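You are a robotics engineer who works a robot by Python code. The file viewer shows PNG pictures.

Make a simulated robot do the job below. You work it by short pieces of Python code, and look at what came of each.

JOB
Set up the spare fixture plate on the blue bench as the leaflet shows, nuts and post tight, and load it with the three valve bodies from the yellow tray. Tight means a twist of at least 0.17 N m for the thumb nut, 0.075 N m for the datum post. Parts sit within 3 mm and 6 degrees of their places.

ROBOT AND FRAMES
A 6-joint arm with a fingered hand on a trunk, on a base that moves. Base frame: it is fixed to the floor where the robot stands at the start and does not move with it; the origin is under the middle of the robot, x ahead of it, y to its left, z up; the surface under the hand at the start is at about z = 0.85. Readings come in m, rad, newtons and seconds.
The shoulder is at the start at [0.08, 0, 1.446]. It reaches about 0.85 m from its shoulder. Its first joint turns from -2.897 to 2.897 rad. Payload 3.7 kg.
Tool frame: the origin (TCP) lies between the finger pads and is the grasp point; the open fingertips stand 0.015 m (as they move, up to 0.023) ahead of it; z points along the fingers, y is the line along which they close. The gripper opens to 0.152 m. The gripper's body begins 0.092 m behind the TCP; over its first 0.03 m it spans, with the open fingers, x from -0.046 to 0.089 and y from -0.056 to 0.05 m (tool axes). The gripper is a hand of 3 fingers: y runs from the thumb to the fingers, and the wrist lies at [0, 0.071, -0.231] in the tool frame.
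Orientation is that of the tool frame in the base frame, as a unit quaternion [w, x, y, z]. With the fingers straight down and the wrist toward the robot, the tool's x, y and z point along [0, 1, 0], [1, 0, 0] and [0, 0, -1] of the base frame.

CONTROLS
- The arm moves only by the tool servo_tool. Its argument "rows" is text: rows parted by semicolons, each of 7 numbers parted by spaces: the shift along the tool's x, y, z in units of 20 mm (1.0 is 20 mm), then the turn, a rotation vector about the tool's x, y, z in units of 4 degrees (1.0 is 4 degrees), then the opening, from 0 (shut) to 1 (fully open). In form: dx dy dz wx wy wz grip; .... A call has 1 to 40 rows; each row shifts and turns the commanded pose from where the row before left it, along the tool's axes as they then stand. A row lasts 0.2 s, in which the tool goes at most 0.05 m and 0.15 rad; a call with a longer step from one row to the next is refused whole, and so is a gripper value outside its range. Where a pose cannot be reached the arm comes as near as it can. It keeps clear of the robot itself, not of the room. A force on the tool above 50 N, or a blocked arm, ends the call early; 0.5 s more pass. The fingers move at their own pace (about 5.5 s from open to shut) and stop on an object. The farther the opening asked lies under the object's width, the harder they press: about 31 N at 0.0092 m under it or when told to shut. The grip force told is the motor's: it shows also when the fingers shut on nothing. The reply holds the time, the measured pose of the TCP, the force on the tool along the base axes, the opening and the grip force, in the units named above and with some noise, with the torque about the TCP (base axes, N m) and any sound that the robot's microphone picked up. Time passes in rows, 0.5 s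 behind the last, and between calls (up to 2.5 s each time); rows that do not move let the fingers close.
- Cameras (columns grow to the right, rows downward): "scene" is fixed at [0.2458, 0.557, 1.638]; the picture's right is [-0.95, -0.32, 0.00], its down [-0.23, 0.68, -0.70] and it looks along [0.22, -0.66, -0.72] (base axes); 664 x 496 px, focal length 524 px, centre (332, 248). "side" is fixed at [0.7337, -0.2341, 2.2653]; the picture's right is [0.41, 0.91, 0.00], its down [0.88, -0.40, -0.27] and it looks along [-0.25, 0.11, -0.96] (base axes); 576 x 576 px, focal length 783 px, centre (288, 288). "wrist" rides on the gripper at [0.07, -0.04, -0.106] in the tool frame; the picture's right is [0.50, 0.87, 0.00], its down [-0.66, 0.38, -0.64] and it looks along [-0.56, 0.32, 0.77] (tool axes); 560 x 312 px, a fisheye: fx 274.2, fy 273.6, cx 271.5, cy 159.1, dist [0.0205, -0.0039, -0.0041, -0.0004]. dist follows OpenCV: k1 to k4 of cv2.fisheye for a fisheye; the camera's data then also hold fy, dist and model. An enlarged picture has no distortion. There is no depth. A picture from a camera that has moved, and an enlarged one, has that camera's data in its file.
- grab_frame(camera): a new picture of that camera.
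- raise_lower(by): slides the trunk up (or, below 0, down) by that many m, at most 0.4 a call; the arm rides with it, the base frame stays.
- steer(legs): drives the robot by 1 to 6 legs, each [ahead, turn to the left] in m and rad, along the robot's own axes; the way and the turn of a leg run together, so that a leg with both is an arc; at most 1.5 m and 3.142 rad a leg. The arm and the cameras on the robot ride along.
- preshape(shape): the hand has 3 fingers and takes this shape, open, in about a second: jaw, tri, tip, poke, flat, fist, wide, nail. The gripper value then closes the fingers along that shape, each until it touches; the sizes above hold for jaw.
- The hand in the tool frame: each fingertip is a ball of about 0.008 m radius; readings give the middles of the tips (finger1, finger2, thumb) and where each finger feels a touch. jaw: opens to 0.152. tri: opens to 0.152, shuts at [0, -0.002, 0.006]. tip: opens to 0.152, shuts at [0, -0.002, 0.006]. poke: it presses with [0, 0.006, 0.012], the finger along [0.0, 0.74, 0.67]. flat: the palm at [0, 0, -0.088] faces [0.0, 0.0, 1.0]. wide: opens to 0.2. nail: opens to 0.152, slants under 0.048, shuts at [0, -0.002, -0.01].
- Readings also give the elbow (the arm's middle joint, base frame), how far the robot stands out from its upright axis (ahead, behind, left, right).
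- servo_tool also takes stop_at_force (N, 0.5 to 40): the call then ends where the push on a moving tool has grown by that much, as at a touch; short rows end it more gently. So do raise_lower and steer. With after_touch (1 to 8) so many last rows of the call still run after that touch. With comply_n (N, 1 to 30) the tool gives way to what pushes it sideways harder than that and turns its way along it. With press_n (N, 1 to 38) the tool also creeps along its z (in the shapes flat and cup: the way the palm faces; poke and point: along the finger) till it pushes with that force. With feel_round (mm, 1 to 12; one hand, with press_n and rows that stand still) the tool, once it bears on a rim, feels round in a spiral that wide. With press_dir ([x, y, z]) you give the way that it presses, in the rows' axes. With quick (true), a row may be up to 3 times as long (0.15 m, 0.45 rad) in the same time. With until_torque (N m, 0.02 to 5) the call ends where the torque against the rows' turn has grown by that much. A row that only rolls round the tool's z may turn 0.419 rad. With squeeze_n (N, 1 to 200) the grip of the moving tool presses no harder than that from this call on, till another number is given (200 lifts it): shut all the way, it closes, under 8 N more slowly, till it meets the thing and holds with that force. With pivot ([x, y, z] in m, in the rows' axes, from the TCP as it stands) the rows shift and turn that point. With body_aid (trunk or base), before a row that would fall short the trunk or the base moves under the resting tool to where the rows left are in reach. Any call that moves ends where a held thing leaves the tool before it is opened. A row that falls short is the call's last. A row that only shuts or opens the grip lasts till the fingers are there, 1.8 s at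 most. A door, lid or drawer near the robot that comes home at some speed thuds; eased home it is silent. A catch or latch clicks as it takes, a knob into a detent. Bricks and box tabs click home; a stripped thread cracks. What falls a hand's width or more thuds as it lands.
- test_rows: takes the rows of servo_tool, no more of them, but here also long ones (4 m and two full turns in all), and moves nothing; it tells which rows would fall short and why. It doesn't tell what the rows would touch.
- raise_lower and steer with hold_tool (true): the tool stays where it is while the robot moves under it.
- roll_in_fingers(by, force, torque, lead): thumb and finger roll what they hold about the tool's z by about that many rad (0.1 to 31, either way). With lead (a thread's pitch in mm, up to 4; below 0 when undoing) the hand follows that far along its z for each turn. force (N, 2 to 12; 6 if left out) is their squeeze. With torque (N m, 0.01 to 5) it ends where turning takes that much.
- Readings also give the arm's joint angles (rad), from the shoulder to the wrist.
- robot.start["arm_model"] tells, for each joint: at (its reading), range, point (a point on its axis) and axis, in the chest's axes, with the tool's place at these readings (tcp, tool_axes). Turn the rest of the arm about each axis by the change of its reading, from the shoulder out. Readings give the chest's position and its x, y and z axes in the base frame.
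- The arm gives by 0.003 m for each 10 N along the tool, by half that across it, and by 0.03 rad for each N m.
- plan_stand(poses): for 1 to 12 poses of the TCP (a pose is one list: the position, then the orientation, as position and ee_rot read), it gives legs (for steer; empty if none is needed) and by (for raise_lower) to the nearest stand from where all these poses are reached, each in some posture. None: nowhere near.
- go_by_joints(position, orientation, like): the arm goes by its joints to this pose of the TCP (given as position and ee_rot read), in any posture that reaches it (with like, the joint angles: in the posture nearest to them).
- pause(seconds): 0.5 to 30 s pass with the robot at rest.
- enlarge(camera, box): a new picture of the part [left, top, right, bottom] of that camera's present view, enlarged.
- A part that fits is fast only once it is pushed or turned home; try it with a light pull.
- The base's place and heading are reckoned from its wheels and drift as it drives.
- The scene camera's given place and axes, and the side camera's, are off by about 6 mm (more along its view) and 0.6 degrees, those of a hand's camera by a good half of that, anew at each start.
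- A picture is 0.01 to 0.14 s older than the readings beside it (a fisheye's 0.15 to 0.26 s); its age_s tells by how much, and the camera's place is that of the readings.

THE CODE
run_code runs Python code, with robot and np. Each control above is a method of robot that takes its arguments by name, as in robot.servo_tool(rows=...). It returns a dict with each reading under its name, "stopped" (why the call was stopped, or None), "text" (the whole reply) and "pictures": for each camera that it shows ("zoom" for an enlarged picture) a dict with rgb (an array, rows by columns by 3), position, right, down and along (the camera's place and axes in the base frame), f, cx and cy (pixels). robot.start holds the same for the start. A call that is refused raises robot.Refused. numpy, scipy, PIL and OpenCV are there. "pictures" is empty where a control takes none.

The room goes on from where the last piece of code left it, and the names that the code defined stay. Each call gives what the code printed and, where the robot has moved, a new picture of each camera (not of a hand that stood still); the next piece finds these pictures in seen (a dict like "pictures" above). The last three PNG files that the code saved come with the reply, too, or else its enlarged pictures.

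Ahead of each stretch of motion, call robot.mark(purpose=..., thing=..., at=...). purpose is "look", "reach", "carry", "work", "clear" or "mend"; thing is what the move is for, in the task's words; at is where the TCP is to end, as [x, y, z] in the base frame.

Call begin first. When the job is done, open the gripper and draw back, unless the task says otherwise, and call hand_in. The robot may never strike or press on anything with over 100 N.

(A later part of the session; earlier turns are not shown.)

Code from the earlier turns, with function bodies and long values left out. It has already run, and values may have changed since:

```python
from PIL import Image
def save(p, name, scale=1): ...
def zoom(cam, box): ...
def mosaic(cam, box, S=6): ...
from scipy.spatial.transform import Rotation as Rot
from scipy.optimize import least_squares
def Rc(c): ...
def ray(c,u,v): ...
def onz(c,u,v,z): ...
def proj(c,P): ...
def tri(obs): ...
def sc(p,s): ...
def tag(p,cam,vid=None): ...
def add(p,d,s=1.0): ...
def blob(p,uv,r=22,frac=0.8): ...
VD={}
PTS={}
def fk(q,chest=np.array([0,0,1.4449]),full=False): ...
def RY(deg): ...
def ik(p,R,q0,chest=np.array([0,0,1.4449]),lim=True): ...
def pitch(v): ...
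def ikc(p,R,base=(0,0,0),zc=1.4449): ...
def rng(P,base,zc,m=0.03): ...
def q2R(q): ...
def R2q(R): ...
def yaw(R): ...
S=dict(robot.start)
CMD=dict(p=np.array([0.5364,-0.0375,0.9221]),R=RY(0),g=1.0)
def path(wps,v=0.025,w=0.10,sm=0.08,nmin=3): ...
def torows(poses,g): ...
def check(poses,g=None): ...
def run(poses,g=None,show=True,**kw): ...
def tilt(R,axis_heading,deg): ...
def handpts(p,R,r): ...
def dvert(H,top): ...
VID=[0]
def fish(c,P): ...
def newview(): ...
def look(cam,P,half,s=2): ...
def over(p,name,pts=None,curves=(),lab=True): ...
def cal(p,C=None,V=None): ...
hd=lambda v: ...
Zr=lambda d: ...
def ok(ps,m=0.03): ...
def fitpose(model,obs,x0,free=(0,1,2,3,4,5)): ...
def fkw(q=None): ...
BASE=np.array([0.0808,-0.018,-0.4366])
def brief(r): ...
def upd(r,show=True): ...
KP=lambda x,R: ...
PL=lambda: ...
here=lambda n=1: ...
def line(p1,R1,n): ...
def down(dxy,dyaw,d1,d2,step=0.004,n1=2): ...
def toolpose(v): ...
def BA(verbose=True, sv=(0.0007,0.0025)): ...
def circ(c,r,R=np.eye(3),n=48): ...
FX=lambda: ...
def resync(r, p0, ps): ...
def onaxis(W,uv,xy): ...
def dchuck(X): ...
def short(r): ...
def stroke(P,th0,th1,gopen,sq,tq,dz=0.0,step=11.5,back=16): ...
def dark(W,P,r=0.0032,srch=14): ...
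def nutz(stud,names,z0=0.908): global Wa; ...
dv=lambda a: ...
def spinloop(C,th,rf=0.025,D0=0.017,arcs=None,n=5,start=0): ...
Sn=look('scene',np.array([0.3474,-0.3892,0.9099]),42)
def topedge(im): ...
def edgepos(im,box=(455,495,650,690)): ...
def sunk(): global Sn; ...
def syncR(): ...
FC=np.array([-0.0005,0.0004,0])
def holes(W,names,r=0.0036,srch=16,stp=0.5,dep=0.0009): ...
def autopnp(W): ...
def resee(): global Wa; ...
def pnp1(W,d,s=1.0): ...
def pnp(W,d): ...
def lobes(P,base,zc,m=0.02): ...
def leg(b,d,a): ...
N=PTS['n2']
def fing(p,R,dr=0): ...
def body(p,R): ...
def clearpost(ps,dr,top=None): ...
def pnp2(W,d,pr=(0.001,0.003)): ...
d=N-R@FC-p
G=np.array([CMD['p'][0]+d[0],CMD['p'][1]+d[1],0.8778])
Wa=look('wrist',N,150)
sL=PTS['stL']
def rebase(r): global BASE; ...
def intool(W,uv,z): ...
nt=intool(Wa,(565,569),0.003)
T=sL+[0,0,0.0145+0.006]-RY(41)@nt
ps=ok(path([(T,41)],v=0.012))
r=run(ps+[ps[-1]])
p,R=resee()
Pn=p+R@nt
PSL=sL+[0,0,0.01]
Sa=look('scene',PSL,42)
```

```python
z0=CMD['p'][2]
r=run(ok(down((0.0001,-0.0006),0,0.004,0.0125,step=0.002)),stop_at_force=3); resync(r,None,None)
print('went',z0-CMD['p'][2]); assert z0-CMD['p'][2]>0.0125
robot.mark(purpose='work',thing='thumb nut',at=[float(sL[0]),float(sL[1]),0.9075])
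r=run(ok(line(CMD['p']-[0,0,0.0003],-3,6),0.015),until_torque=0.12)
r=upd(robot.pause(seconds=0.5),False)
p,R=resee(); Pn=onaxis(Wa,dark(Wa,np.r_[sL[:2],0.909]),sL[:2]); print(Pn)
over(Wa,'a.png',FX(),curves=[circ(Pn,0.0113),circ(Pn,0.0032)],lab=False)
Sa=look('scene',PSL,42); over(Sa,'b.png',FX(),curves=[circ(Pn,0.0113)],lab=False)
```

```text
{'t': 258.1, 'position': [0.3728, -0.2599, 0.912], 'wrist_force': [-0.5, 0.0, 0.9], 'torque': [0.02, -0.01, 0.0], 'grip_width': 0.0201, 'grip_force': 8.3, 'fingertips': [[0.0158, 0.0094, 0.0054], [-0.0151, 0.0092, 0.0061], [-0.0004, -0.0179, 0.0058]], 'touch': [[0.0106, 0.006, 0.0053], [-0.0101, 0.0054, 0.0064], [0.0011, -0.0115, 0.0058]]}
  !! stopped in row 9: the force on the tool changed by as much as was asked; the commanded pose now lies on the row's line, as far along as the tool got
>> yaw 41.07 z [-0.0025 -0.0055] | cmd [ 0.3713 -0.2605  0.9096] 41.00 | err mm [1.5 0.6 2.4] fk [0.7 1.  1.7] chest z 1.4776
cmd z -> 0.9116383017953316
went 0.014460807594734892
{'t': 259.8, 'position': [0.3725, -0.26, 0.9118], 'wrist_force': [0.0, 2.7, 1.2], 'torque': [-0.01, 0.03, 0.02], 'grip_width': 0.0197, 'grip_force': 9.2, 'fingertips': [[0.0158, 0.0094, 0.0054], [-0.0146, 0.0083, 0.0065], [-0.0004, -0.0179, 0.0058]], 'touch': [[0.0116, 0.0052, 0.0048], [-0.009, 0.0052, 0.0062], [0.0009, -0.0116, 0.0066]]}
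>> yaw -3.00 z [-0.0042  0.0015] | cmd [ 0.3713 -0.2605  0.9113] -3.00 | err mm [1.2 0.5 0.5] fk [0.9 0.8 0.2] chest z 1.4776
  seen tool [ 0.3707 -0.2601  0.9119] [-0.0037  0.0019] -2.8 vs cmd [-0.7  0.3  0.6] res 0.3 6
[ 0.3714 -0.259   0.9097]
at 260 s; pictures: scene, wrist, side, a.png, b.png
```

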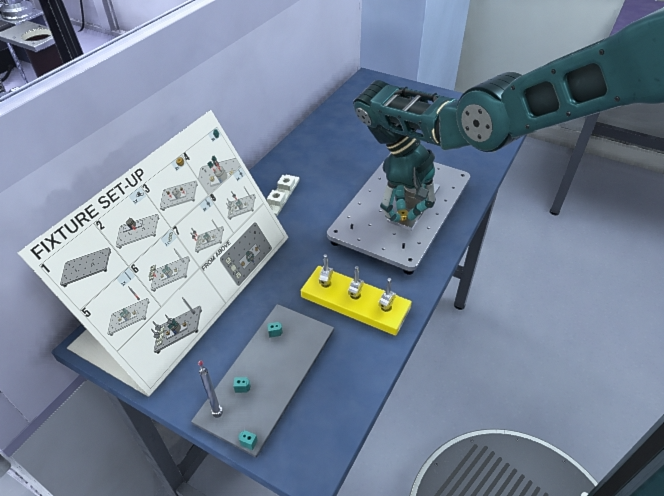

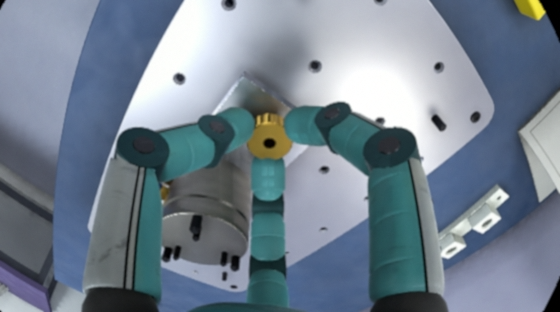

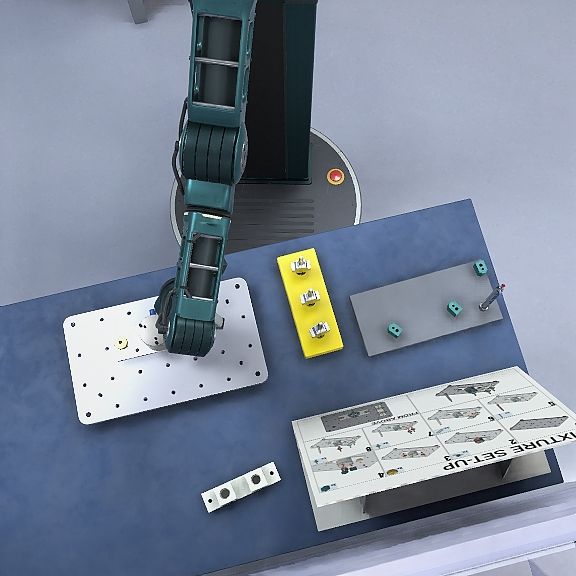

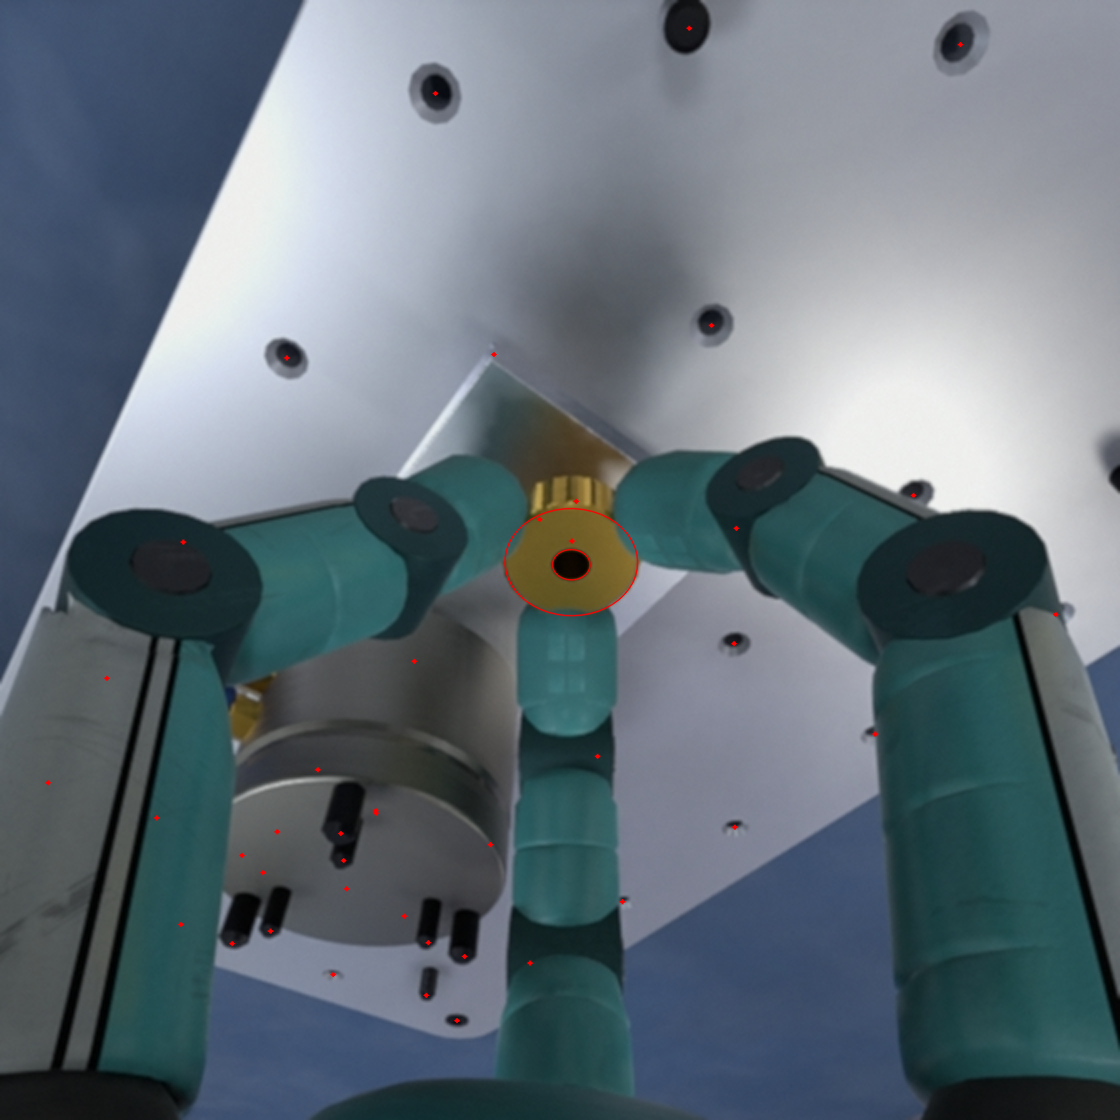

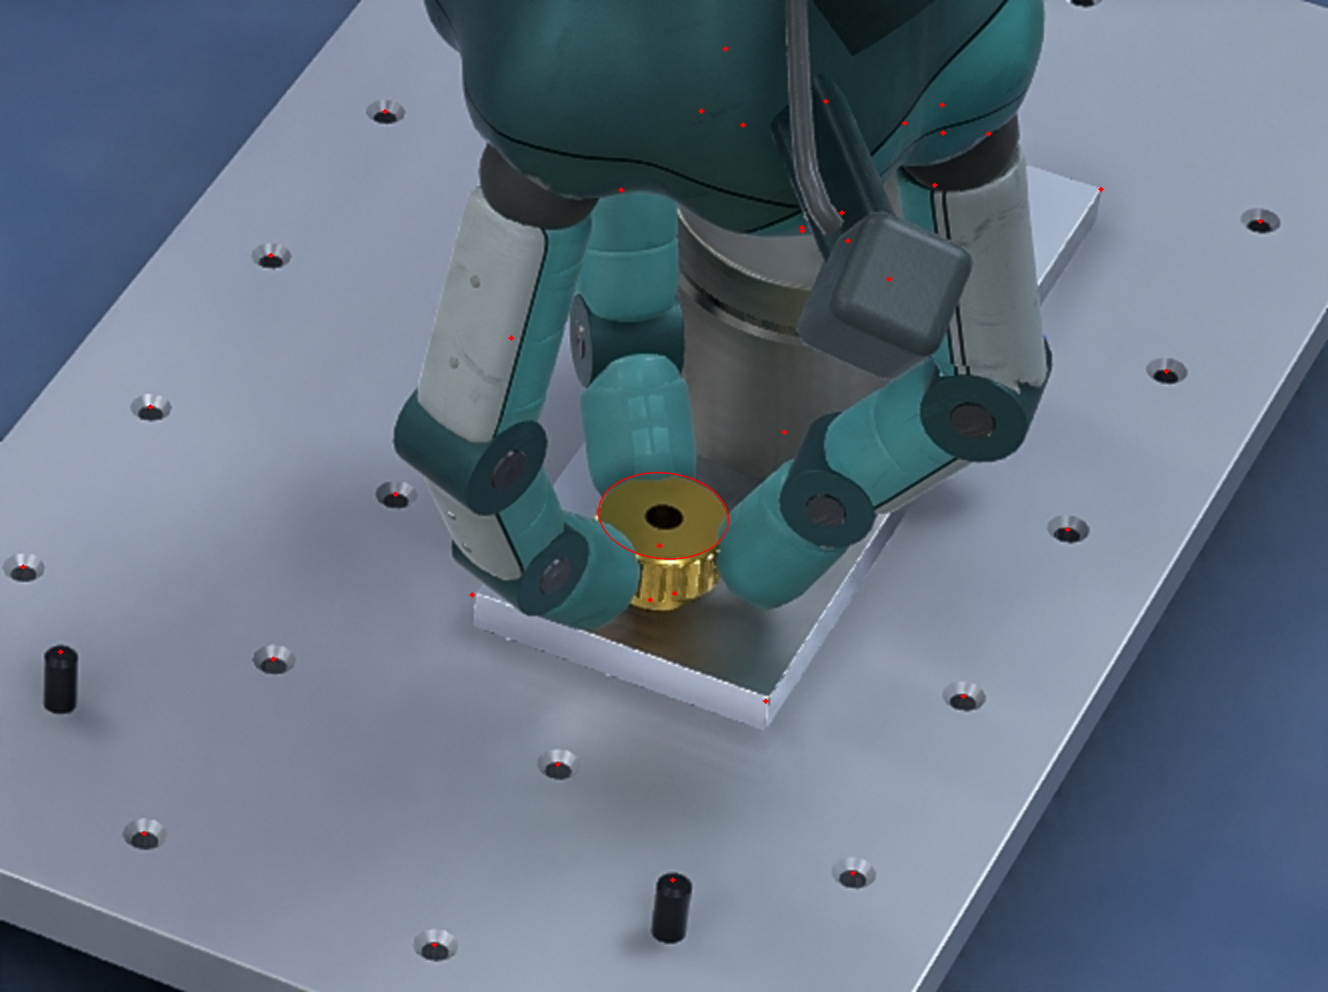

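```python
def nutL(z):
    global Sn
    Sn=look('scene',PSL,42); return onaxis(Sn,dark(Sn,np.r_[sL[:2],z],srch=8),sL[:2])[2]
zn=nutL(0.9095); zn0=zn; print(zn)
Cw=CMD['p']+[0.0005,0.0007,0]
for i in range(16):
    r=stroke([Cw[0],Cw[1],max(0.9069,zn+0.001)],42,-3,0.2,9,0.11,step=9)
    zn=nutL(zn); print(i,'sunk %.2f'%((zn0-zn)*1000))
    if r['stopped'] or r['torque'][2]>0.09 or np.linalg.norm(r['wrist_force'])>7 or (i==3 and zn0-zn<0.0002): break
save(Sn,'a.png',0.6)
```

```text
0.9093529324588963
  grip F[-0.4, 0.4, 0.3] Tz -0.03 w 0.0215 gf 7.2 yaw 42.0 z 0.9102 t 263.8 []
  turn F[-1.1, -0.8, 0.4] Tz 0.03 w 0.0208 gf 8.8 yaw -3.1 z 0.9103 t 265.7 []
0 sunk 0.09
  grip F[-1.6, -2.1, 0.2] Tz 0.04 w 0.0179 gf 6.1 yaw 42.2 z 0.9115 t 269.3 []
  turn F[-1.9, -2.2, 0.4] Tz 0.02 w 0.0198 gf 9.0 yaw -2.8 z 0.9107 t 270.7 []
1 sunk 0.24
  grip F[-0.6, -0.4, -1.1] Tz -0.02 w 0.0217 gf 6.4 yaw 42.1 z 0.9098 t 273.9 []
  turn F[-1.0, -0.4, 0.8] Tz 0.03 w 0.0216 gf 7.9 yaw -3.3 z 0.9095 t 275.4 []
2 sunk 0.39
  grip F[2.9, 0.7, 0.5] Tz 0.02 w 0.0219 gf 9.0 yaw 42.2 z 0.9096 t 279.4 []
  turn F[2.9, -1.2, -0.1] Tz 0.00 w 0.0218 gf 8.6 yaw -2.7 z 0.9093 t 280.9 []
3 sunk 0.48
  grip F[0.5, 0.1, -0.1] Tz 0.04 w 0.0193 gf 6.0 yaw 42.1 z 0.9105 t 283.8 []
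  turn F[-2.1, 1.9, -0.7] Tz 0.03 w 0.0190 gf 7.2 yaw -2.8 z 0.9105 t 285.8 []
4 sunk 0.63
  grip F[-1.4, -1.2, 0.6] Tz -0.01 w 0.0183 gf 6.5 yaw 42.0 z 0.9078 t 288.9 []
  turn F[-4.3, -1.8, -0.8] Tz -0.01 w 0.0170 gf 9.0 yaw -3.1 z 0.9088 t 290.5 []
5 sunk 0.73
  grip F[-0.5, 0.0, -0.8] Tz -0.03 w 0.0170 gf 6.7 yaw 41.9 z 0.9086 t 293.9 []
  turn F[-3.1, -0.8, -0.4] Tz 0.00 w 0.0166 gf 8.4 yaw -3.1 z 0.9087 t 295.5 []
6 sunk 0.83
  grip F[-0.2, 1.2, -0.1] Tz -0.01 w 0.0188 gf 6.5 yaw 42.1 z 0.9084 t 298.5 []
  turn F[-0.8, 0.0, 0.7] Tz 0.02 w 0.0178 gf 6.5 yaw -3.0 z 0.9088 t 300.1 []
7 sunk 0.98
  grip F[-0.5, -0.2, -0.2] Tz 0.02 w 0.0170 gf 6.9 yaw 42.2 z 0.9082 t 303.6 []
  turn F[-1.4, -2.8, -0.8] Tz 0.05 w 0.0178 gf 8.8 yaw -3.4 z 0.9083 t 305.3 []
8 sunk 1.13
  grip F[-0.8, -0.3, -0.3] Tz -0.02 w 0.0178 gf 6.4 yaw 42.0 z 0.9092 t 308.3 []
  turn F[-2.1, -0.6, 0.1] Tz 0.06 w 0.0184 gf 9.1 yaw -3.2 z 0.9088 t 309.7 []
9 sunk 1.22
  grip F[-0.1, 0.6, 0.4] Tz 0.02 w 0.0209 gf 7.2 yaw 41.8 z 0.9089 t 313.0 []
  turn F[0.5, -0.3, -0.4] Tz 0.03 w 0.0217 gf 6.5 yaw -3.1 z 0.9088 t 314.5 []
10 sunk 1.37
  grip F[0.3, 0.3, 0.7] Tz 0.01 w 0.0207 gf 7.1 yaw 41.9 z 0.9096 t 317.3 []
  turn F[-0.5, 0.4, 0.3] Tz 0.03 w 0.0212 gf 6.2 yaw -2.8 z 0.9095 t 318.9 []
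11 sunk 1.46
  grip F[0.1, 0.5, 0.1] Tz 0.01 w 0.0199 gf 7.8 yaw 41.8 z 0.9088 t 322.7 []
  turn F[-0.6, -0.1, -0.3] Tz 0.01 w 0.0201 gf 8.6 yaw -3.1 z 0.9090 t 324.2 []
12 sunk 1.61
  grip F[-0.5, 0.8, 0.6] Tz -0.03 w 0.0196 gf 6.4 yaw 42.1 z 0.9097 t 327.3 []
  turn F[-1.5, -0.2, 0.5] Tz 0.01 w 0.0198 gf 6.6 yaw -3.1 z 0.9081 t 328.7 []
13 sunk 1.70
  grip F[0.5, -1.0, 0.3] Tz -0.01 w 0.0199 gf 6.5 yaw 41.9 z 0.9091 t 331.8 []
  turn F[-2.3, -0.2, 0.7] Tz 0.01 w 0.0185 gf 9.0 yaw -3.1 z 0.9081 t 333.6 []
14 sunk 1.84
  grip F[-0.7, -1.0, -0.7] Tz -0.01 w 0.0185 gf 5.9 yaw 41.8 z 0.9077 t 336.9 []
  turn F[-2.1, -2.7, -0.1] Tz 0.05 w 0.0179 gf 8.8 yaw -3.3 z 0.9090 t 338.4 []
15 sunk 1.93
at 338 s; pictures: scene, wrist, side, a.png
```

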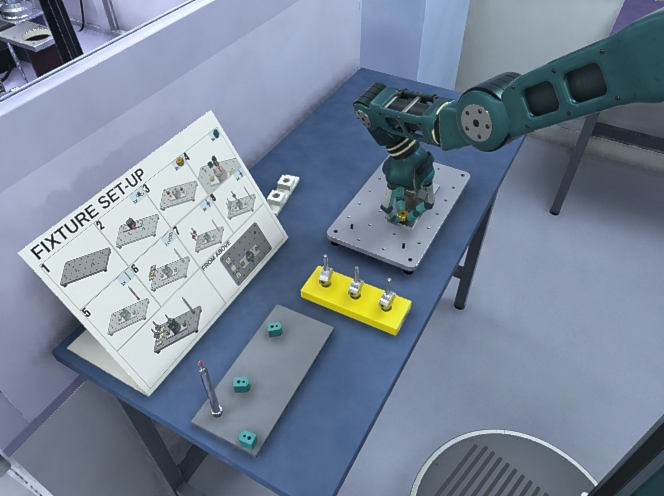

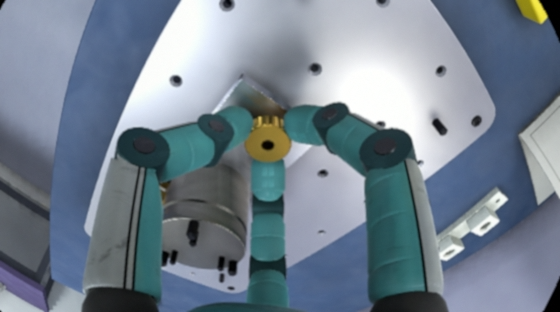

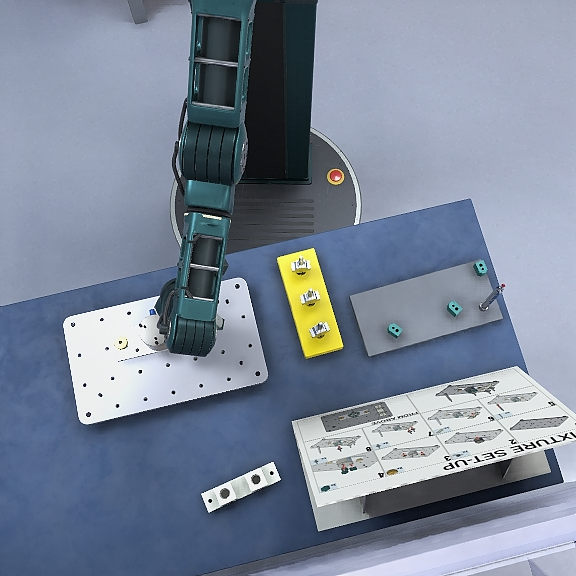

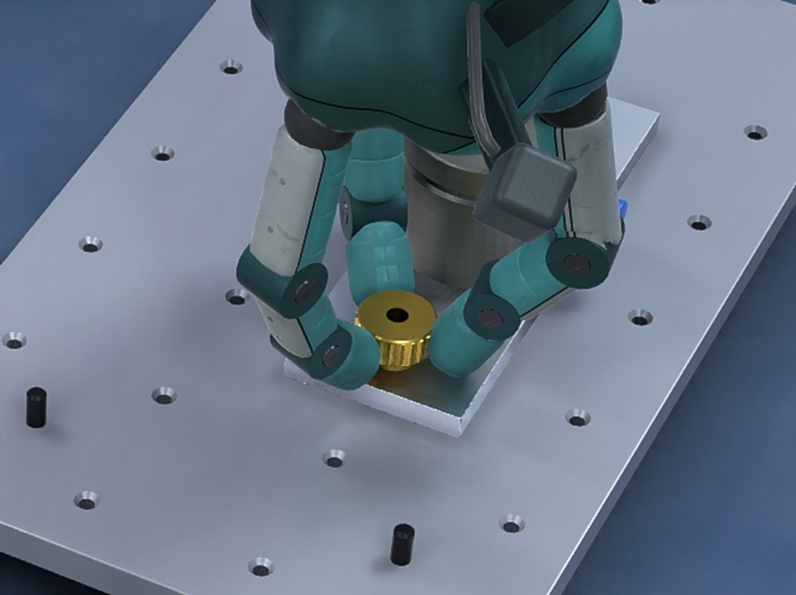

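```python
Cw=Cw+[-0.0004,-0.0001,0]
for i in range(20):
    r=stroke([Cw[0],Cw[1],max(0.9070,zn+0.001)],42,-3,0.2,10,0.11,step=9 if zn0-zn<0.0033 else 7.5)
    zn=nutL(zn); print(i,'sunk %.2f'%((zn0-zn)*1000))
    if r['stopped'] or r['torque'][2]>0.085 or np.linalg.norm(r['wrist_force'])>7: break
save(Sn,'a.png',0.6)
```

```text
grip F[-0.1, 0.2, 0.1] Tz 0.02 w 0.0215 gf 7.1 yaw 41.9 z 0.9091 t 341.4 []
  turn F[-2.5, -0.1, 0.4] Tz -0.01 w 0.0204 gf 7.1 yaw -3.2 z 0.9094 t 342.9 []
0 sunk 2.08
  grip F[0.5, -0.1, 0.4] Tz 0.01 w 0.0203 gf 6.7 yaw 42.0 z 0.9088 t 345.9 []
  turn F[-2.3, -0.8, 0.2] Tz 0.03 w 0.0199 gf 10.4 yaw -3.2 z 0.9089 t 347.4 []
1 sunk 2.17
  grip F[0.0, 0.5, 0.7] Tz 0.00 w 0.0186 gf 6.6 yaw 42.1 z 0.9093 t 350.4 []
  turn F[-0.9, -0.3, 0.5] Tz 0.02 w 0.0185 gf 8.5 yaw -2.9 z 0.9091 t 351.8 []
2 sunk 2.32
  grip F[-0.6, -0.3, 0.0] Tz 0.02 w 0.0183 gf 7.2 yaw 42.2 z 0.9074 t 355.0 []
  turn F[-3.4, 0.9, -0.5] Tz 0.03 w 0.0182 gf 10.4 yaw -3.0 z 0.9073 t 356.5 []
3 sunk 2.41
  grip F[0.5, 0.4, 0.3] Tz -0.02 w 0.0222 gf 6.8 yaw 41.8 z 0.9084 t 359.6 []
  turn F[-2.3, 1.5, -0.1] Tz 0.02 w 0.0216 gf 10.4 yaw -3.1 z 0.9084 t 361.0 []
4 sunk 2.55
  grip F[-0.7, 0.8, 0.0] Tz 0.01 w 0.0192 gf 7.1 yaw 42.1 z 0.9087 t 364.3 []
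  turn F[-1.2, 1.3, 2.0] Tz -0.01 w 0.0184 gf 9.1 yaw -2.8 z 0.9080 t 366.5 []
5 sunk 2.64
  grip F[0.4, 0.0, 0.5] Tz 0.00 w 0.0184 gf 7.2 yaw 42.0 z 0.9061 t 370.5 []
  turn F[-0.9, -2.0, -0.7] Tz 0.02 w 0.0185 gf 7.4 yaw -3.1 z 0.9063 t 372.0 []
6 sunk 2.79
  grip F[0.9, 0.7, -0.5] Tz 0.00 w 0.0208 gf 7.8 yaw 42.1 z 0.9079 t 375.3 []
  turn F[-2.3, -1.2, 1.4] Tz 0.03 w 0.0199 gf 9.0 yaw -3.2 z 0.9078 t 376.8 []
7 sunk 2.88
  grip F[-0.9, -0.6, 0.1] Tz 0.00 w 0.0172 gf 8.2 yaw 42.0 z 0.9078 t 380.3 []
  turn F[-2.5, -2.2, 0.6] Tz 0.03 w 0.0184 gf 10.6 yaw -3.2 z 0.9065 t 382.2 []
8 sunk 3.03
  grip F[-0.1, -1.0, 0.5] Tz -0.01 w 0.0197 gf 7.0 yaw 41.8 z 0.9063 t 385.4 []
  turn F[-1.6, -0.8, 1.1] Tz 0.02 w 0.0199 gf 6.8 yaw -3.1 z 0.9060 t 386.9 []
9 sunk 3.12
  grip F[-0.8, 0.8, -0.4] Tz 0.05 w 0.0178 gf 7.0 yaw 41.9 z 0.9062 t 389.9 []
  turn F[-0.5, 3.1, 0.2] Tz 0.03 w 0.0191 gf 10.1 yaw -3.2 z 0.9055 t 391.3 []
10 sunk 3.27
  grip F[0.1, 0.2, -0.6] Tz 0.03 w 0.0197 gf 8.0 yaw 42.4 z 0.9062 t 394.8 []
  turn F[0.0, -1.4, 0.1] Tz 0.00 w 0.0197 gf 9.7 yaw -3.0 z 0.9072 t 396.2 []
11 sunk 3.41
  grip F[-0.2, -0.7, 0.8] Tz 0.05 w 0.0194 gf 6.7 yaw 42.1 z 0.9057 t 399.2 []
  turn F[-2.1, 1.2, -0.1] Tz 0.02 w 0.0190 gf 10.5 yaw -3.2 z 0.9055 t 400.9 []
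12 sunk 3.56
  grip F[-0.5, 0.4, -0.3] Tz -0.04 w 0.0193 gf 6.4 yaw 42.1 z 0.9060 t 403.8 []
  turn F[-2.4, -1.5, 0.2] Tz 0.04 w 0.0197 gf 7.2 yaw -2.9 z 0.9062 t 405.7 []
13 sunk 3.65
  grip F[-0.6, 1.2, 0.0] Tz -0.02 w 0.0178 gf 7.0 yaw 42.1 z 0.9068 t 408.6 []
  turn F[-1.9, -0.3, 0.7] Tz 0.02 w 0.0183 gf 7.0 yaw -2.9 z 0.9064 t 410.3 []
14 sunk 3.80
  grip F[-0.5, -0.4, 1.0] Tz 0.01 w 0.0207 gf 10.0 yaw 42.2 z 0.9070 t 413.6 []
  turn F[-1.8, -1.1, -0.3] Tz 0.06 w 0.0208 gf 10.0 yaw -2.9 z 0.9071 t 415.5 []
15 sunk 3.95
  grip F[0.5, -1.7, 0.1] Tz -0.03 w 0.0184 gf 8.2 yaw 41.8 z 0.9057 t 419.0 []
  turn F[-0.8, -3.6, 0.2] Tz 0.10 w 0.0177 gf 10.3 yaw -3.2 z 0.9058 t 420.6 []
16 sunk 4.04
at 421 s; pictures: scene, wrist, side, a.png
```

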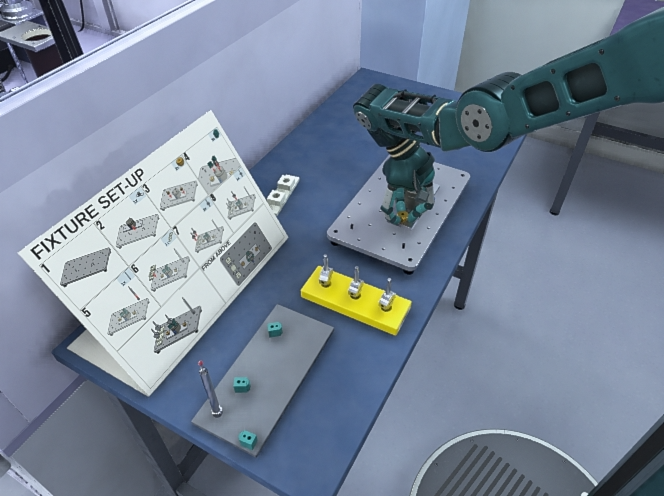

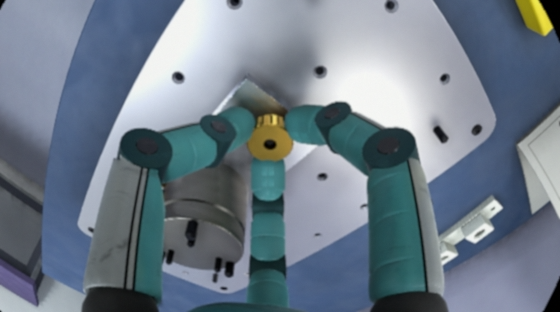

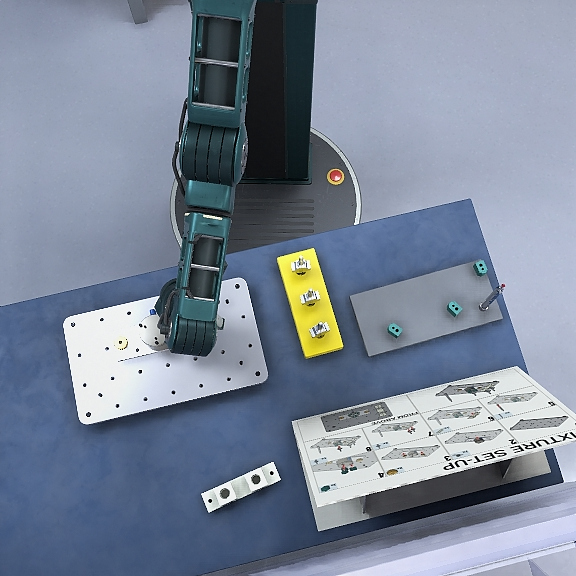

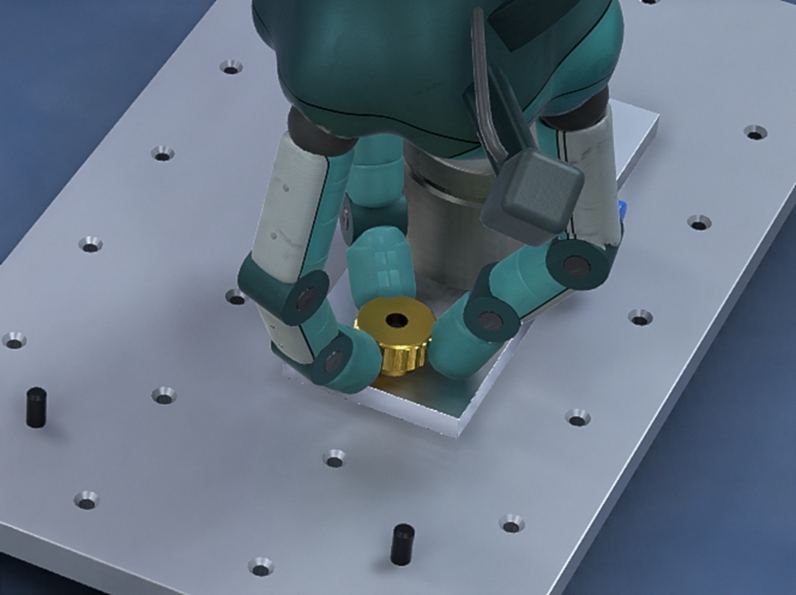

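```python
r=stroke(CMD['p']+[0,0,0.0008],42,-2,0.2,22,0.27,step=2.0)
print(r['fingertips'],r.get('touch'))
tz=[r['torque'][2]]+[upd(robot.pause(seconds=0.5),False)['torque'][2] for i in range(2)]; print(tz,'sunk',(zn0-nutL(zn))*1000)
p,R=resee()
save(Sn,'a.png',0.6)
```

```text
grip F[-0.2, -0.5, 0.1] Tz 0.00 w 0.0197 gf 16.9 yaw 41.8 z 0.9059 t 423.9 []
  turn F[0.5, -2.2, -0.1] Tz 0.23 w 0.0197 gf 22.4 yaw -1.6 z 0.9072 t 429.6 []
[[0.0151, 0.009, 0.006], [-0.0128, 0.0069, 0.0054], [0.0002, -0.0166, 0.0049]] [[0.0106, 0.0057, 0.0066], [-0.0075, 0.0052, 0.0049], [0.0011, -0.0116, 0.0046]]
[0.23, 0.21, 0.22] sunk 4.068109580309454
  seen tool [ 0.3717 -0.2609  0.9071] [-0.0015  0.0007] -1.4 vs cmd [ 0.2 -1.  -0.7] res 0.4 6
at 431 s; pictures: scene, wrist, side, a.png
```

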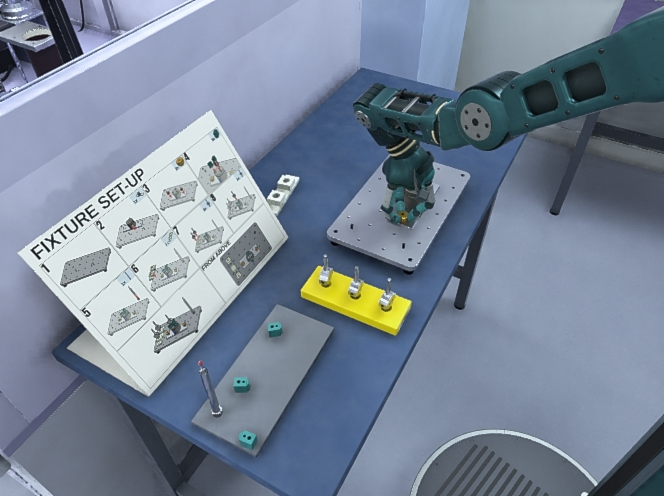

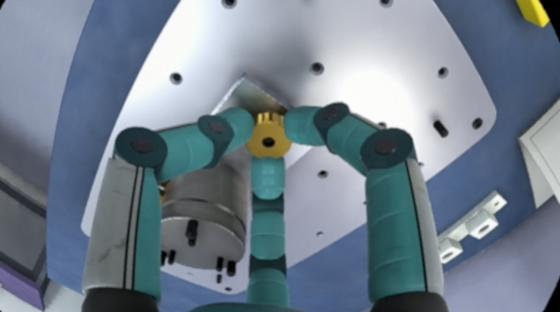

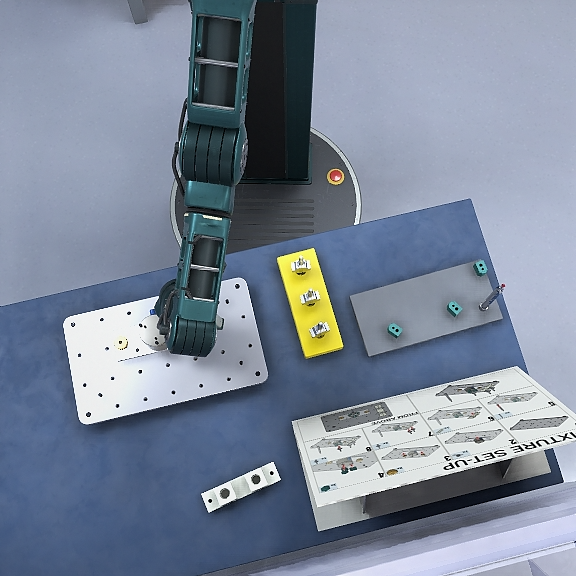

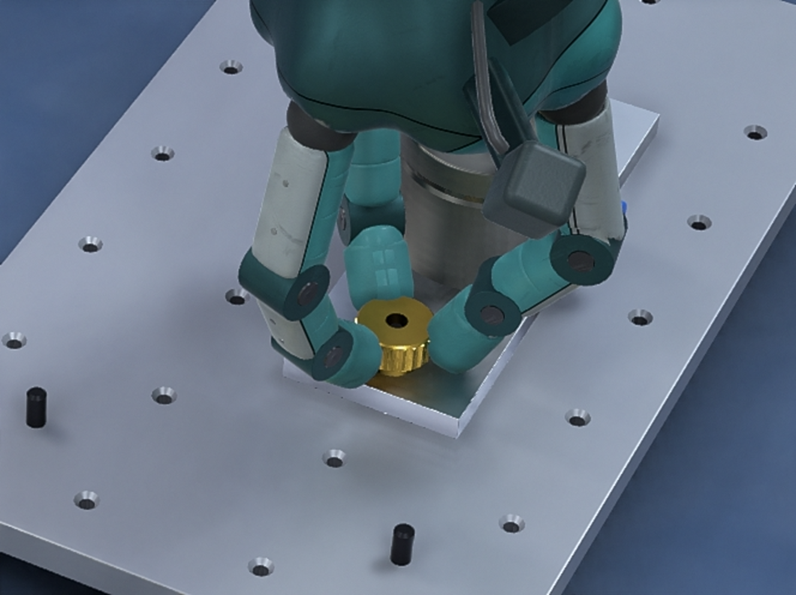

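```python
r=stroke(CMD['p']+[0,0.0007,0.0003],40,18,0.2,29,0.28,step=2.0)
print(r['fingertips'],r.get('touch'))
tz=[r['torque'][2]]+[upd(robot.pause(seconds=0.5),False)['torque'][2] for i in range(1)]; print(tz)
p,R=resee(); print(onaxis(Wa,dark(Wa,np.r_[sL[:2],0.9055]),sL[:2]))
for j in '123':
    b,s=PTS['j%sb'%j],PTS['j%ss'%j]; print(j,b,hd(s-b),np.linalg.norm(s-b))
```

```text
grip F[2.7, -1.0, -0.3] Tz -0.08 w 0.0210 gf 29.3 yaw 39.8 z 0.9067 t 433.9 []
  turn F[-0.3, -3.0, -0.5] Tz 0.20 w 0.0210 gf 29.2 yaw 27.4 z 0.9066 t 437.1 ['stopped in row 8: the torque grew by the amount asked; the commanded pose is now the measured one']
[[0.0146, 0.0095, 0.0053], [-0.0128, 0.0069, 0.0054], [0.0002, -0.0166, 0.0049]] [[0.0109, 0.006, 0.0048], [-0.0099, 0.0051, 0.0052], [0.0015, -0.0123, 0.0051]]
[0.2, 0.21]
  seen tool [ 0.3728 -0.2603  0.907 ] [-0.0038 -0.0036] 27.3 vs cmd [ 1.3 -1.2 -1.1] res 0.6 7
[ 0.3715 -0.259   0.9055]
1 [0.5246 0.0726 0.8804] -150.26227849419428 0.00799699901488567
2 [0.5329 0.1894 0.8802] -159.71111444825505 0.008093805838188868
3 [0.4771 0.269  0.8802] -2.8804321550800975 0.008035310151986386
at 438 s; pictures: scene, wrist, side, 464_zoom.png
```

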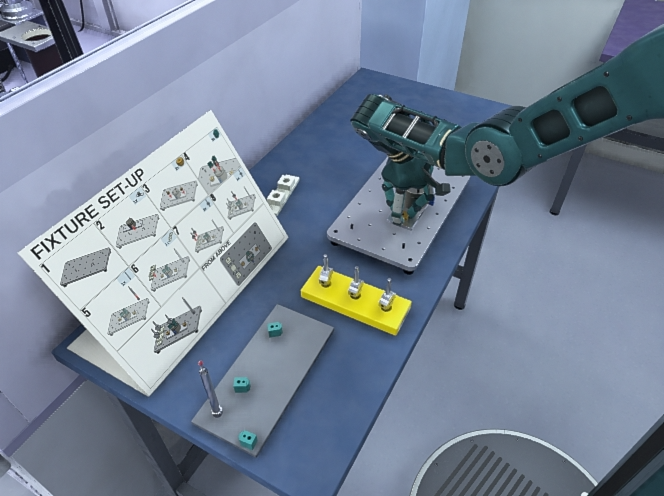

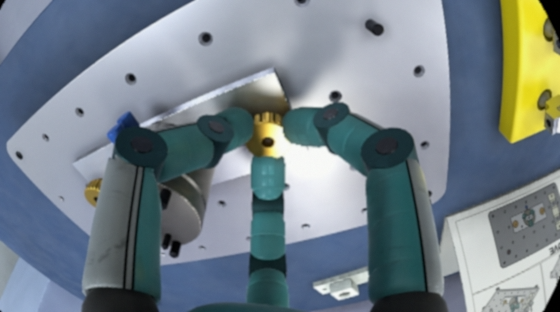

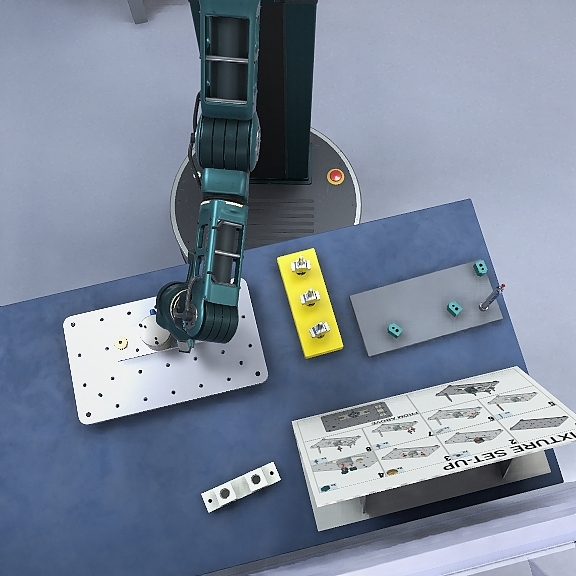

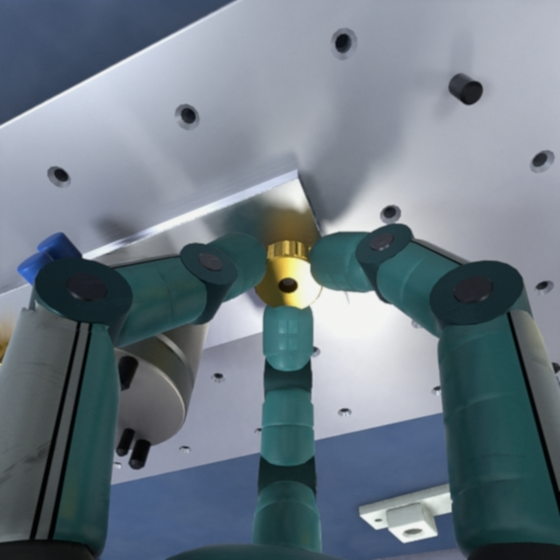

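```python
r=run(ok(line(CMD['p'],yaw(CMD['R'])-5,3)),show=False); print(short(r))
tz=[r['torque'][2]]+[upd(robot.pause(seconds=0.5),False)['torque'][2] for i in range(1)]; print(tz)
J1s=look('scene',PTS['j1b'],42); J1d=look('side',PTS['j1b'],48); J2s=look('scene',PTS['j2b'],42); J2d=look('side',PTS['j2b'],48); J3s=look('scene',PTS['j3b'],42); J3d=look('side',PTS['j3b'],48)
def crop(W,P,h,s):
    u,v=np.int32(proj(cal(W),P)[0]); d=dict(W); d.update(rgb=W['rgb'][v-h:v+h,u-h:u+h],cx=W['cx']-(u-h),cy=W['cy']-(v-h)); return sc(d,s)
JC=[[crop(W,PTS['j%db'%(i+1)]-[0,0,0.005],150,2) for W in ws] for i,ws in enumerate([(J1s,J1d),(J2s,J2d),(J3s,J3d)])]
Image.fromarray(np.vstack([np.hstack([JC[i][k]['rgb'] for i in range(3)]) for k in range(2)])).save('a.png')
```

```text
F[0.0, -3.2, -0.2] Tz 0.31 w 0.0210 gf 28.9 yaw 22.6 z 0.9065 t 438.8 []
[0.31, 0.31]
at 439 s; pictures: scene, wrist, side, a.png
```

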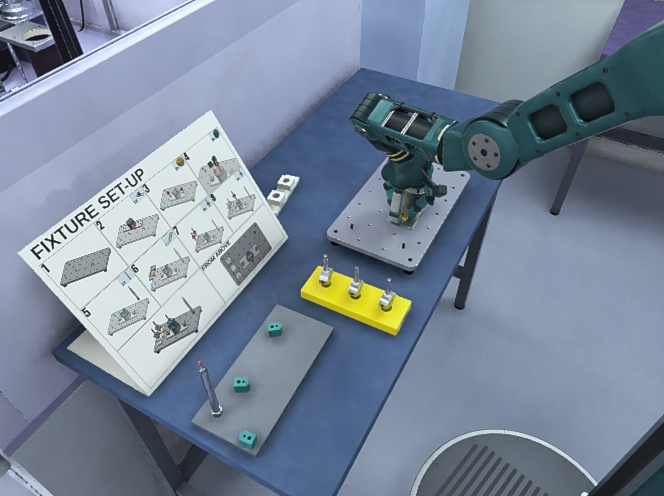

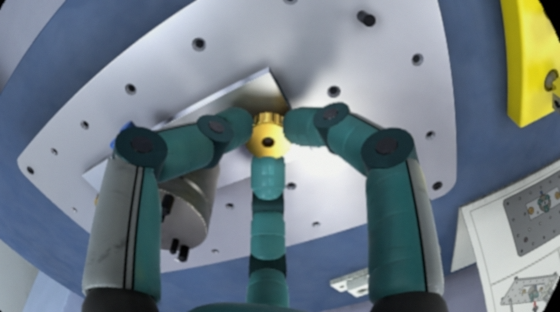

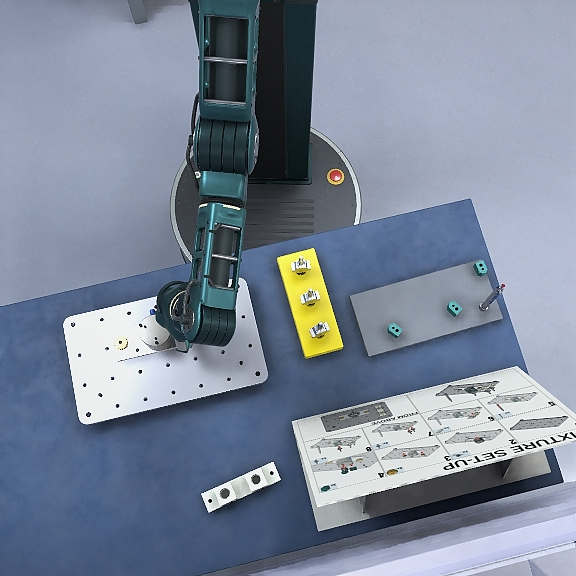

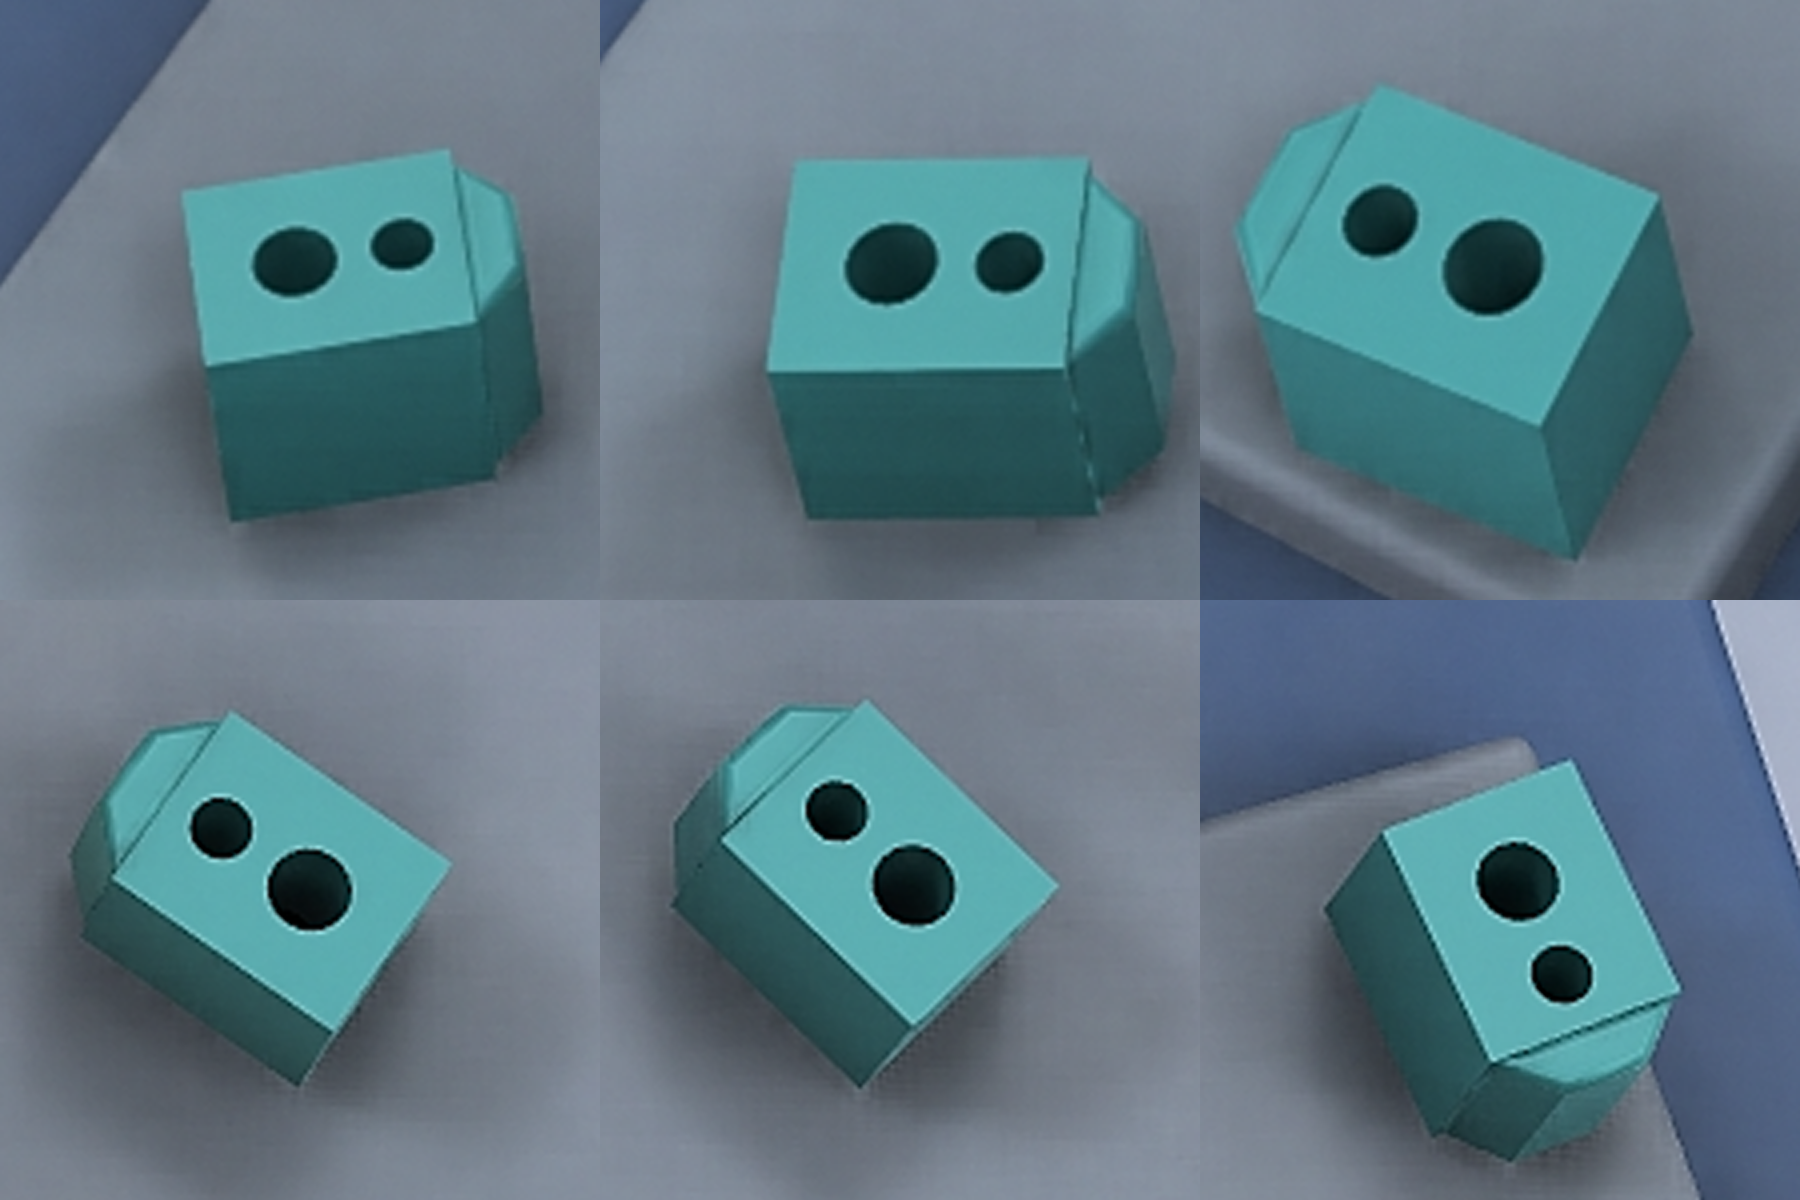

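```python
c_=cal(JC[1][1]); zt=0.8803
pt=lambda u,v,z=zt:onz(c_,u-600,v-600,z)
b=pt(914,885); s_=pt(836,811); h=hd((pt(866,700)+pt(721,840))-(pt(1058,885)+pt(913,1026)))
print(b,h)
for uv in [(836,811),(866,700),(721,840),(1058,885),(913,1026)]: print(Zr(h).T@(pt(*uv)-b)*1000)
for uv in [(785,705),(724,766)]: print(Zr(h).T@(pt(*uv,zt-0.001)-b)*1000)
print(onaxis(JC[1][0],(807-600,518),pt(1058,885)[:2]))
```

```text
[0.533  0.1894 0.8803] -160.89749174977294
[8.0548 0.0776 0.    ]
[12.5038 -7.9419  0.    ]
[12.4728  8.0873  0.    ]
[-7.4894 -7.9474  0.    ]
[-7.5319  8.0928  0.    ]
[16.5092 -3.5117 -1.    ]
[16.3784  3.3604 -1.    ]
[0.5375 0.1993 0.86  ]
at 439 s; pictures: none, as the robot has not moved
```

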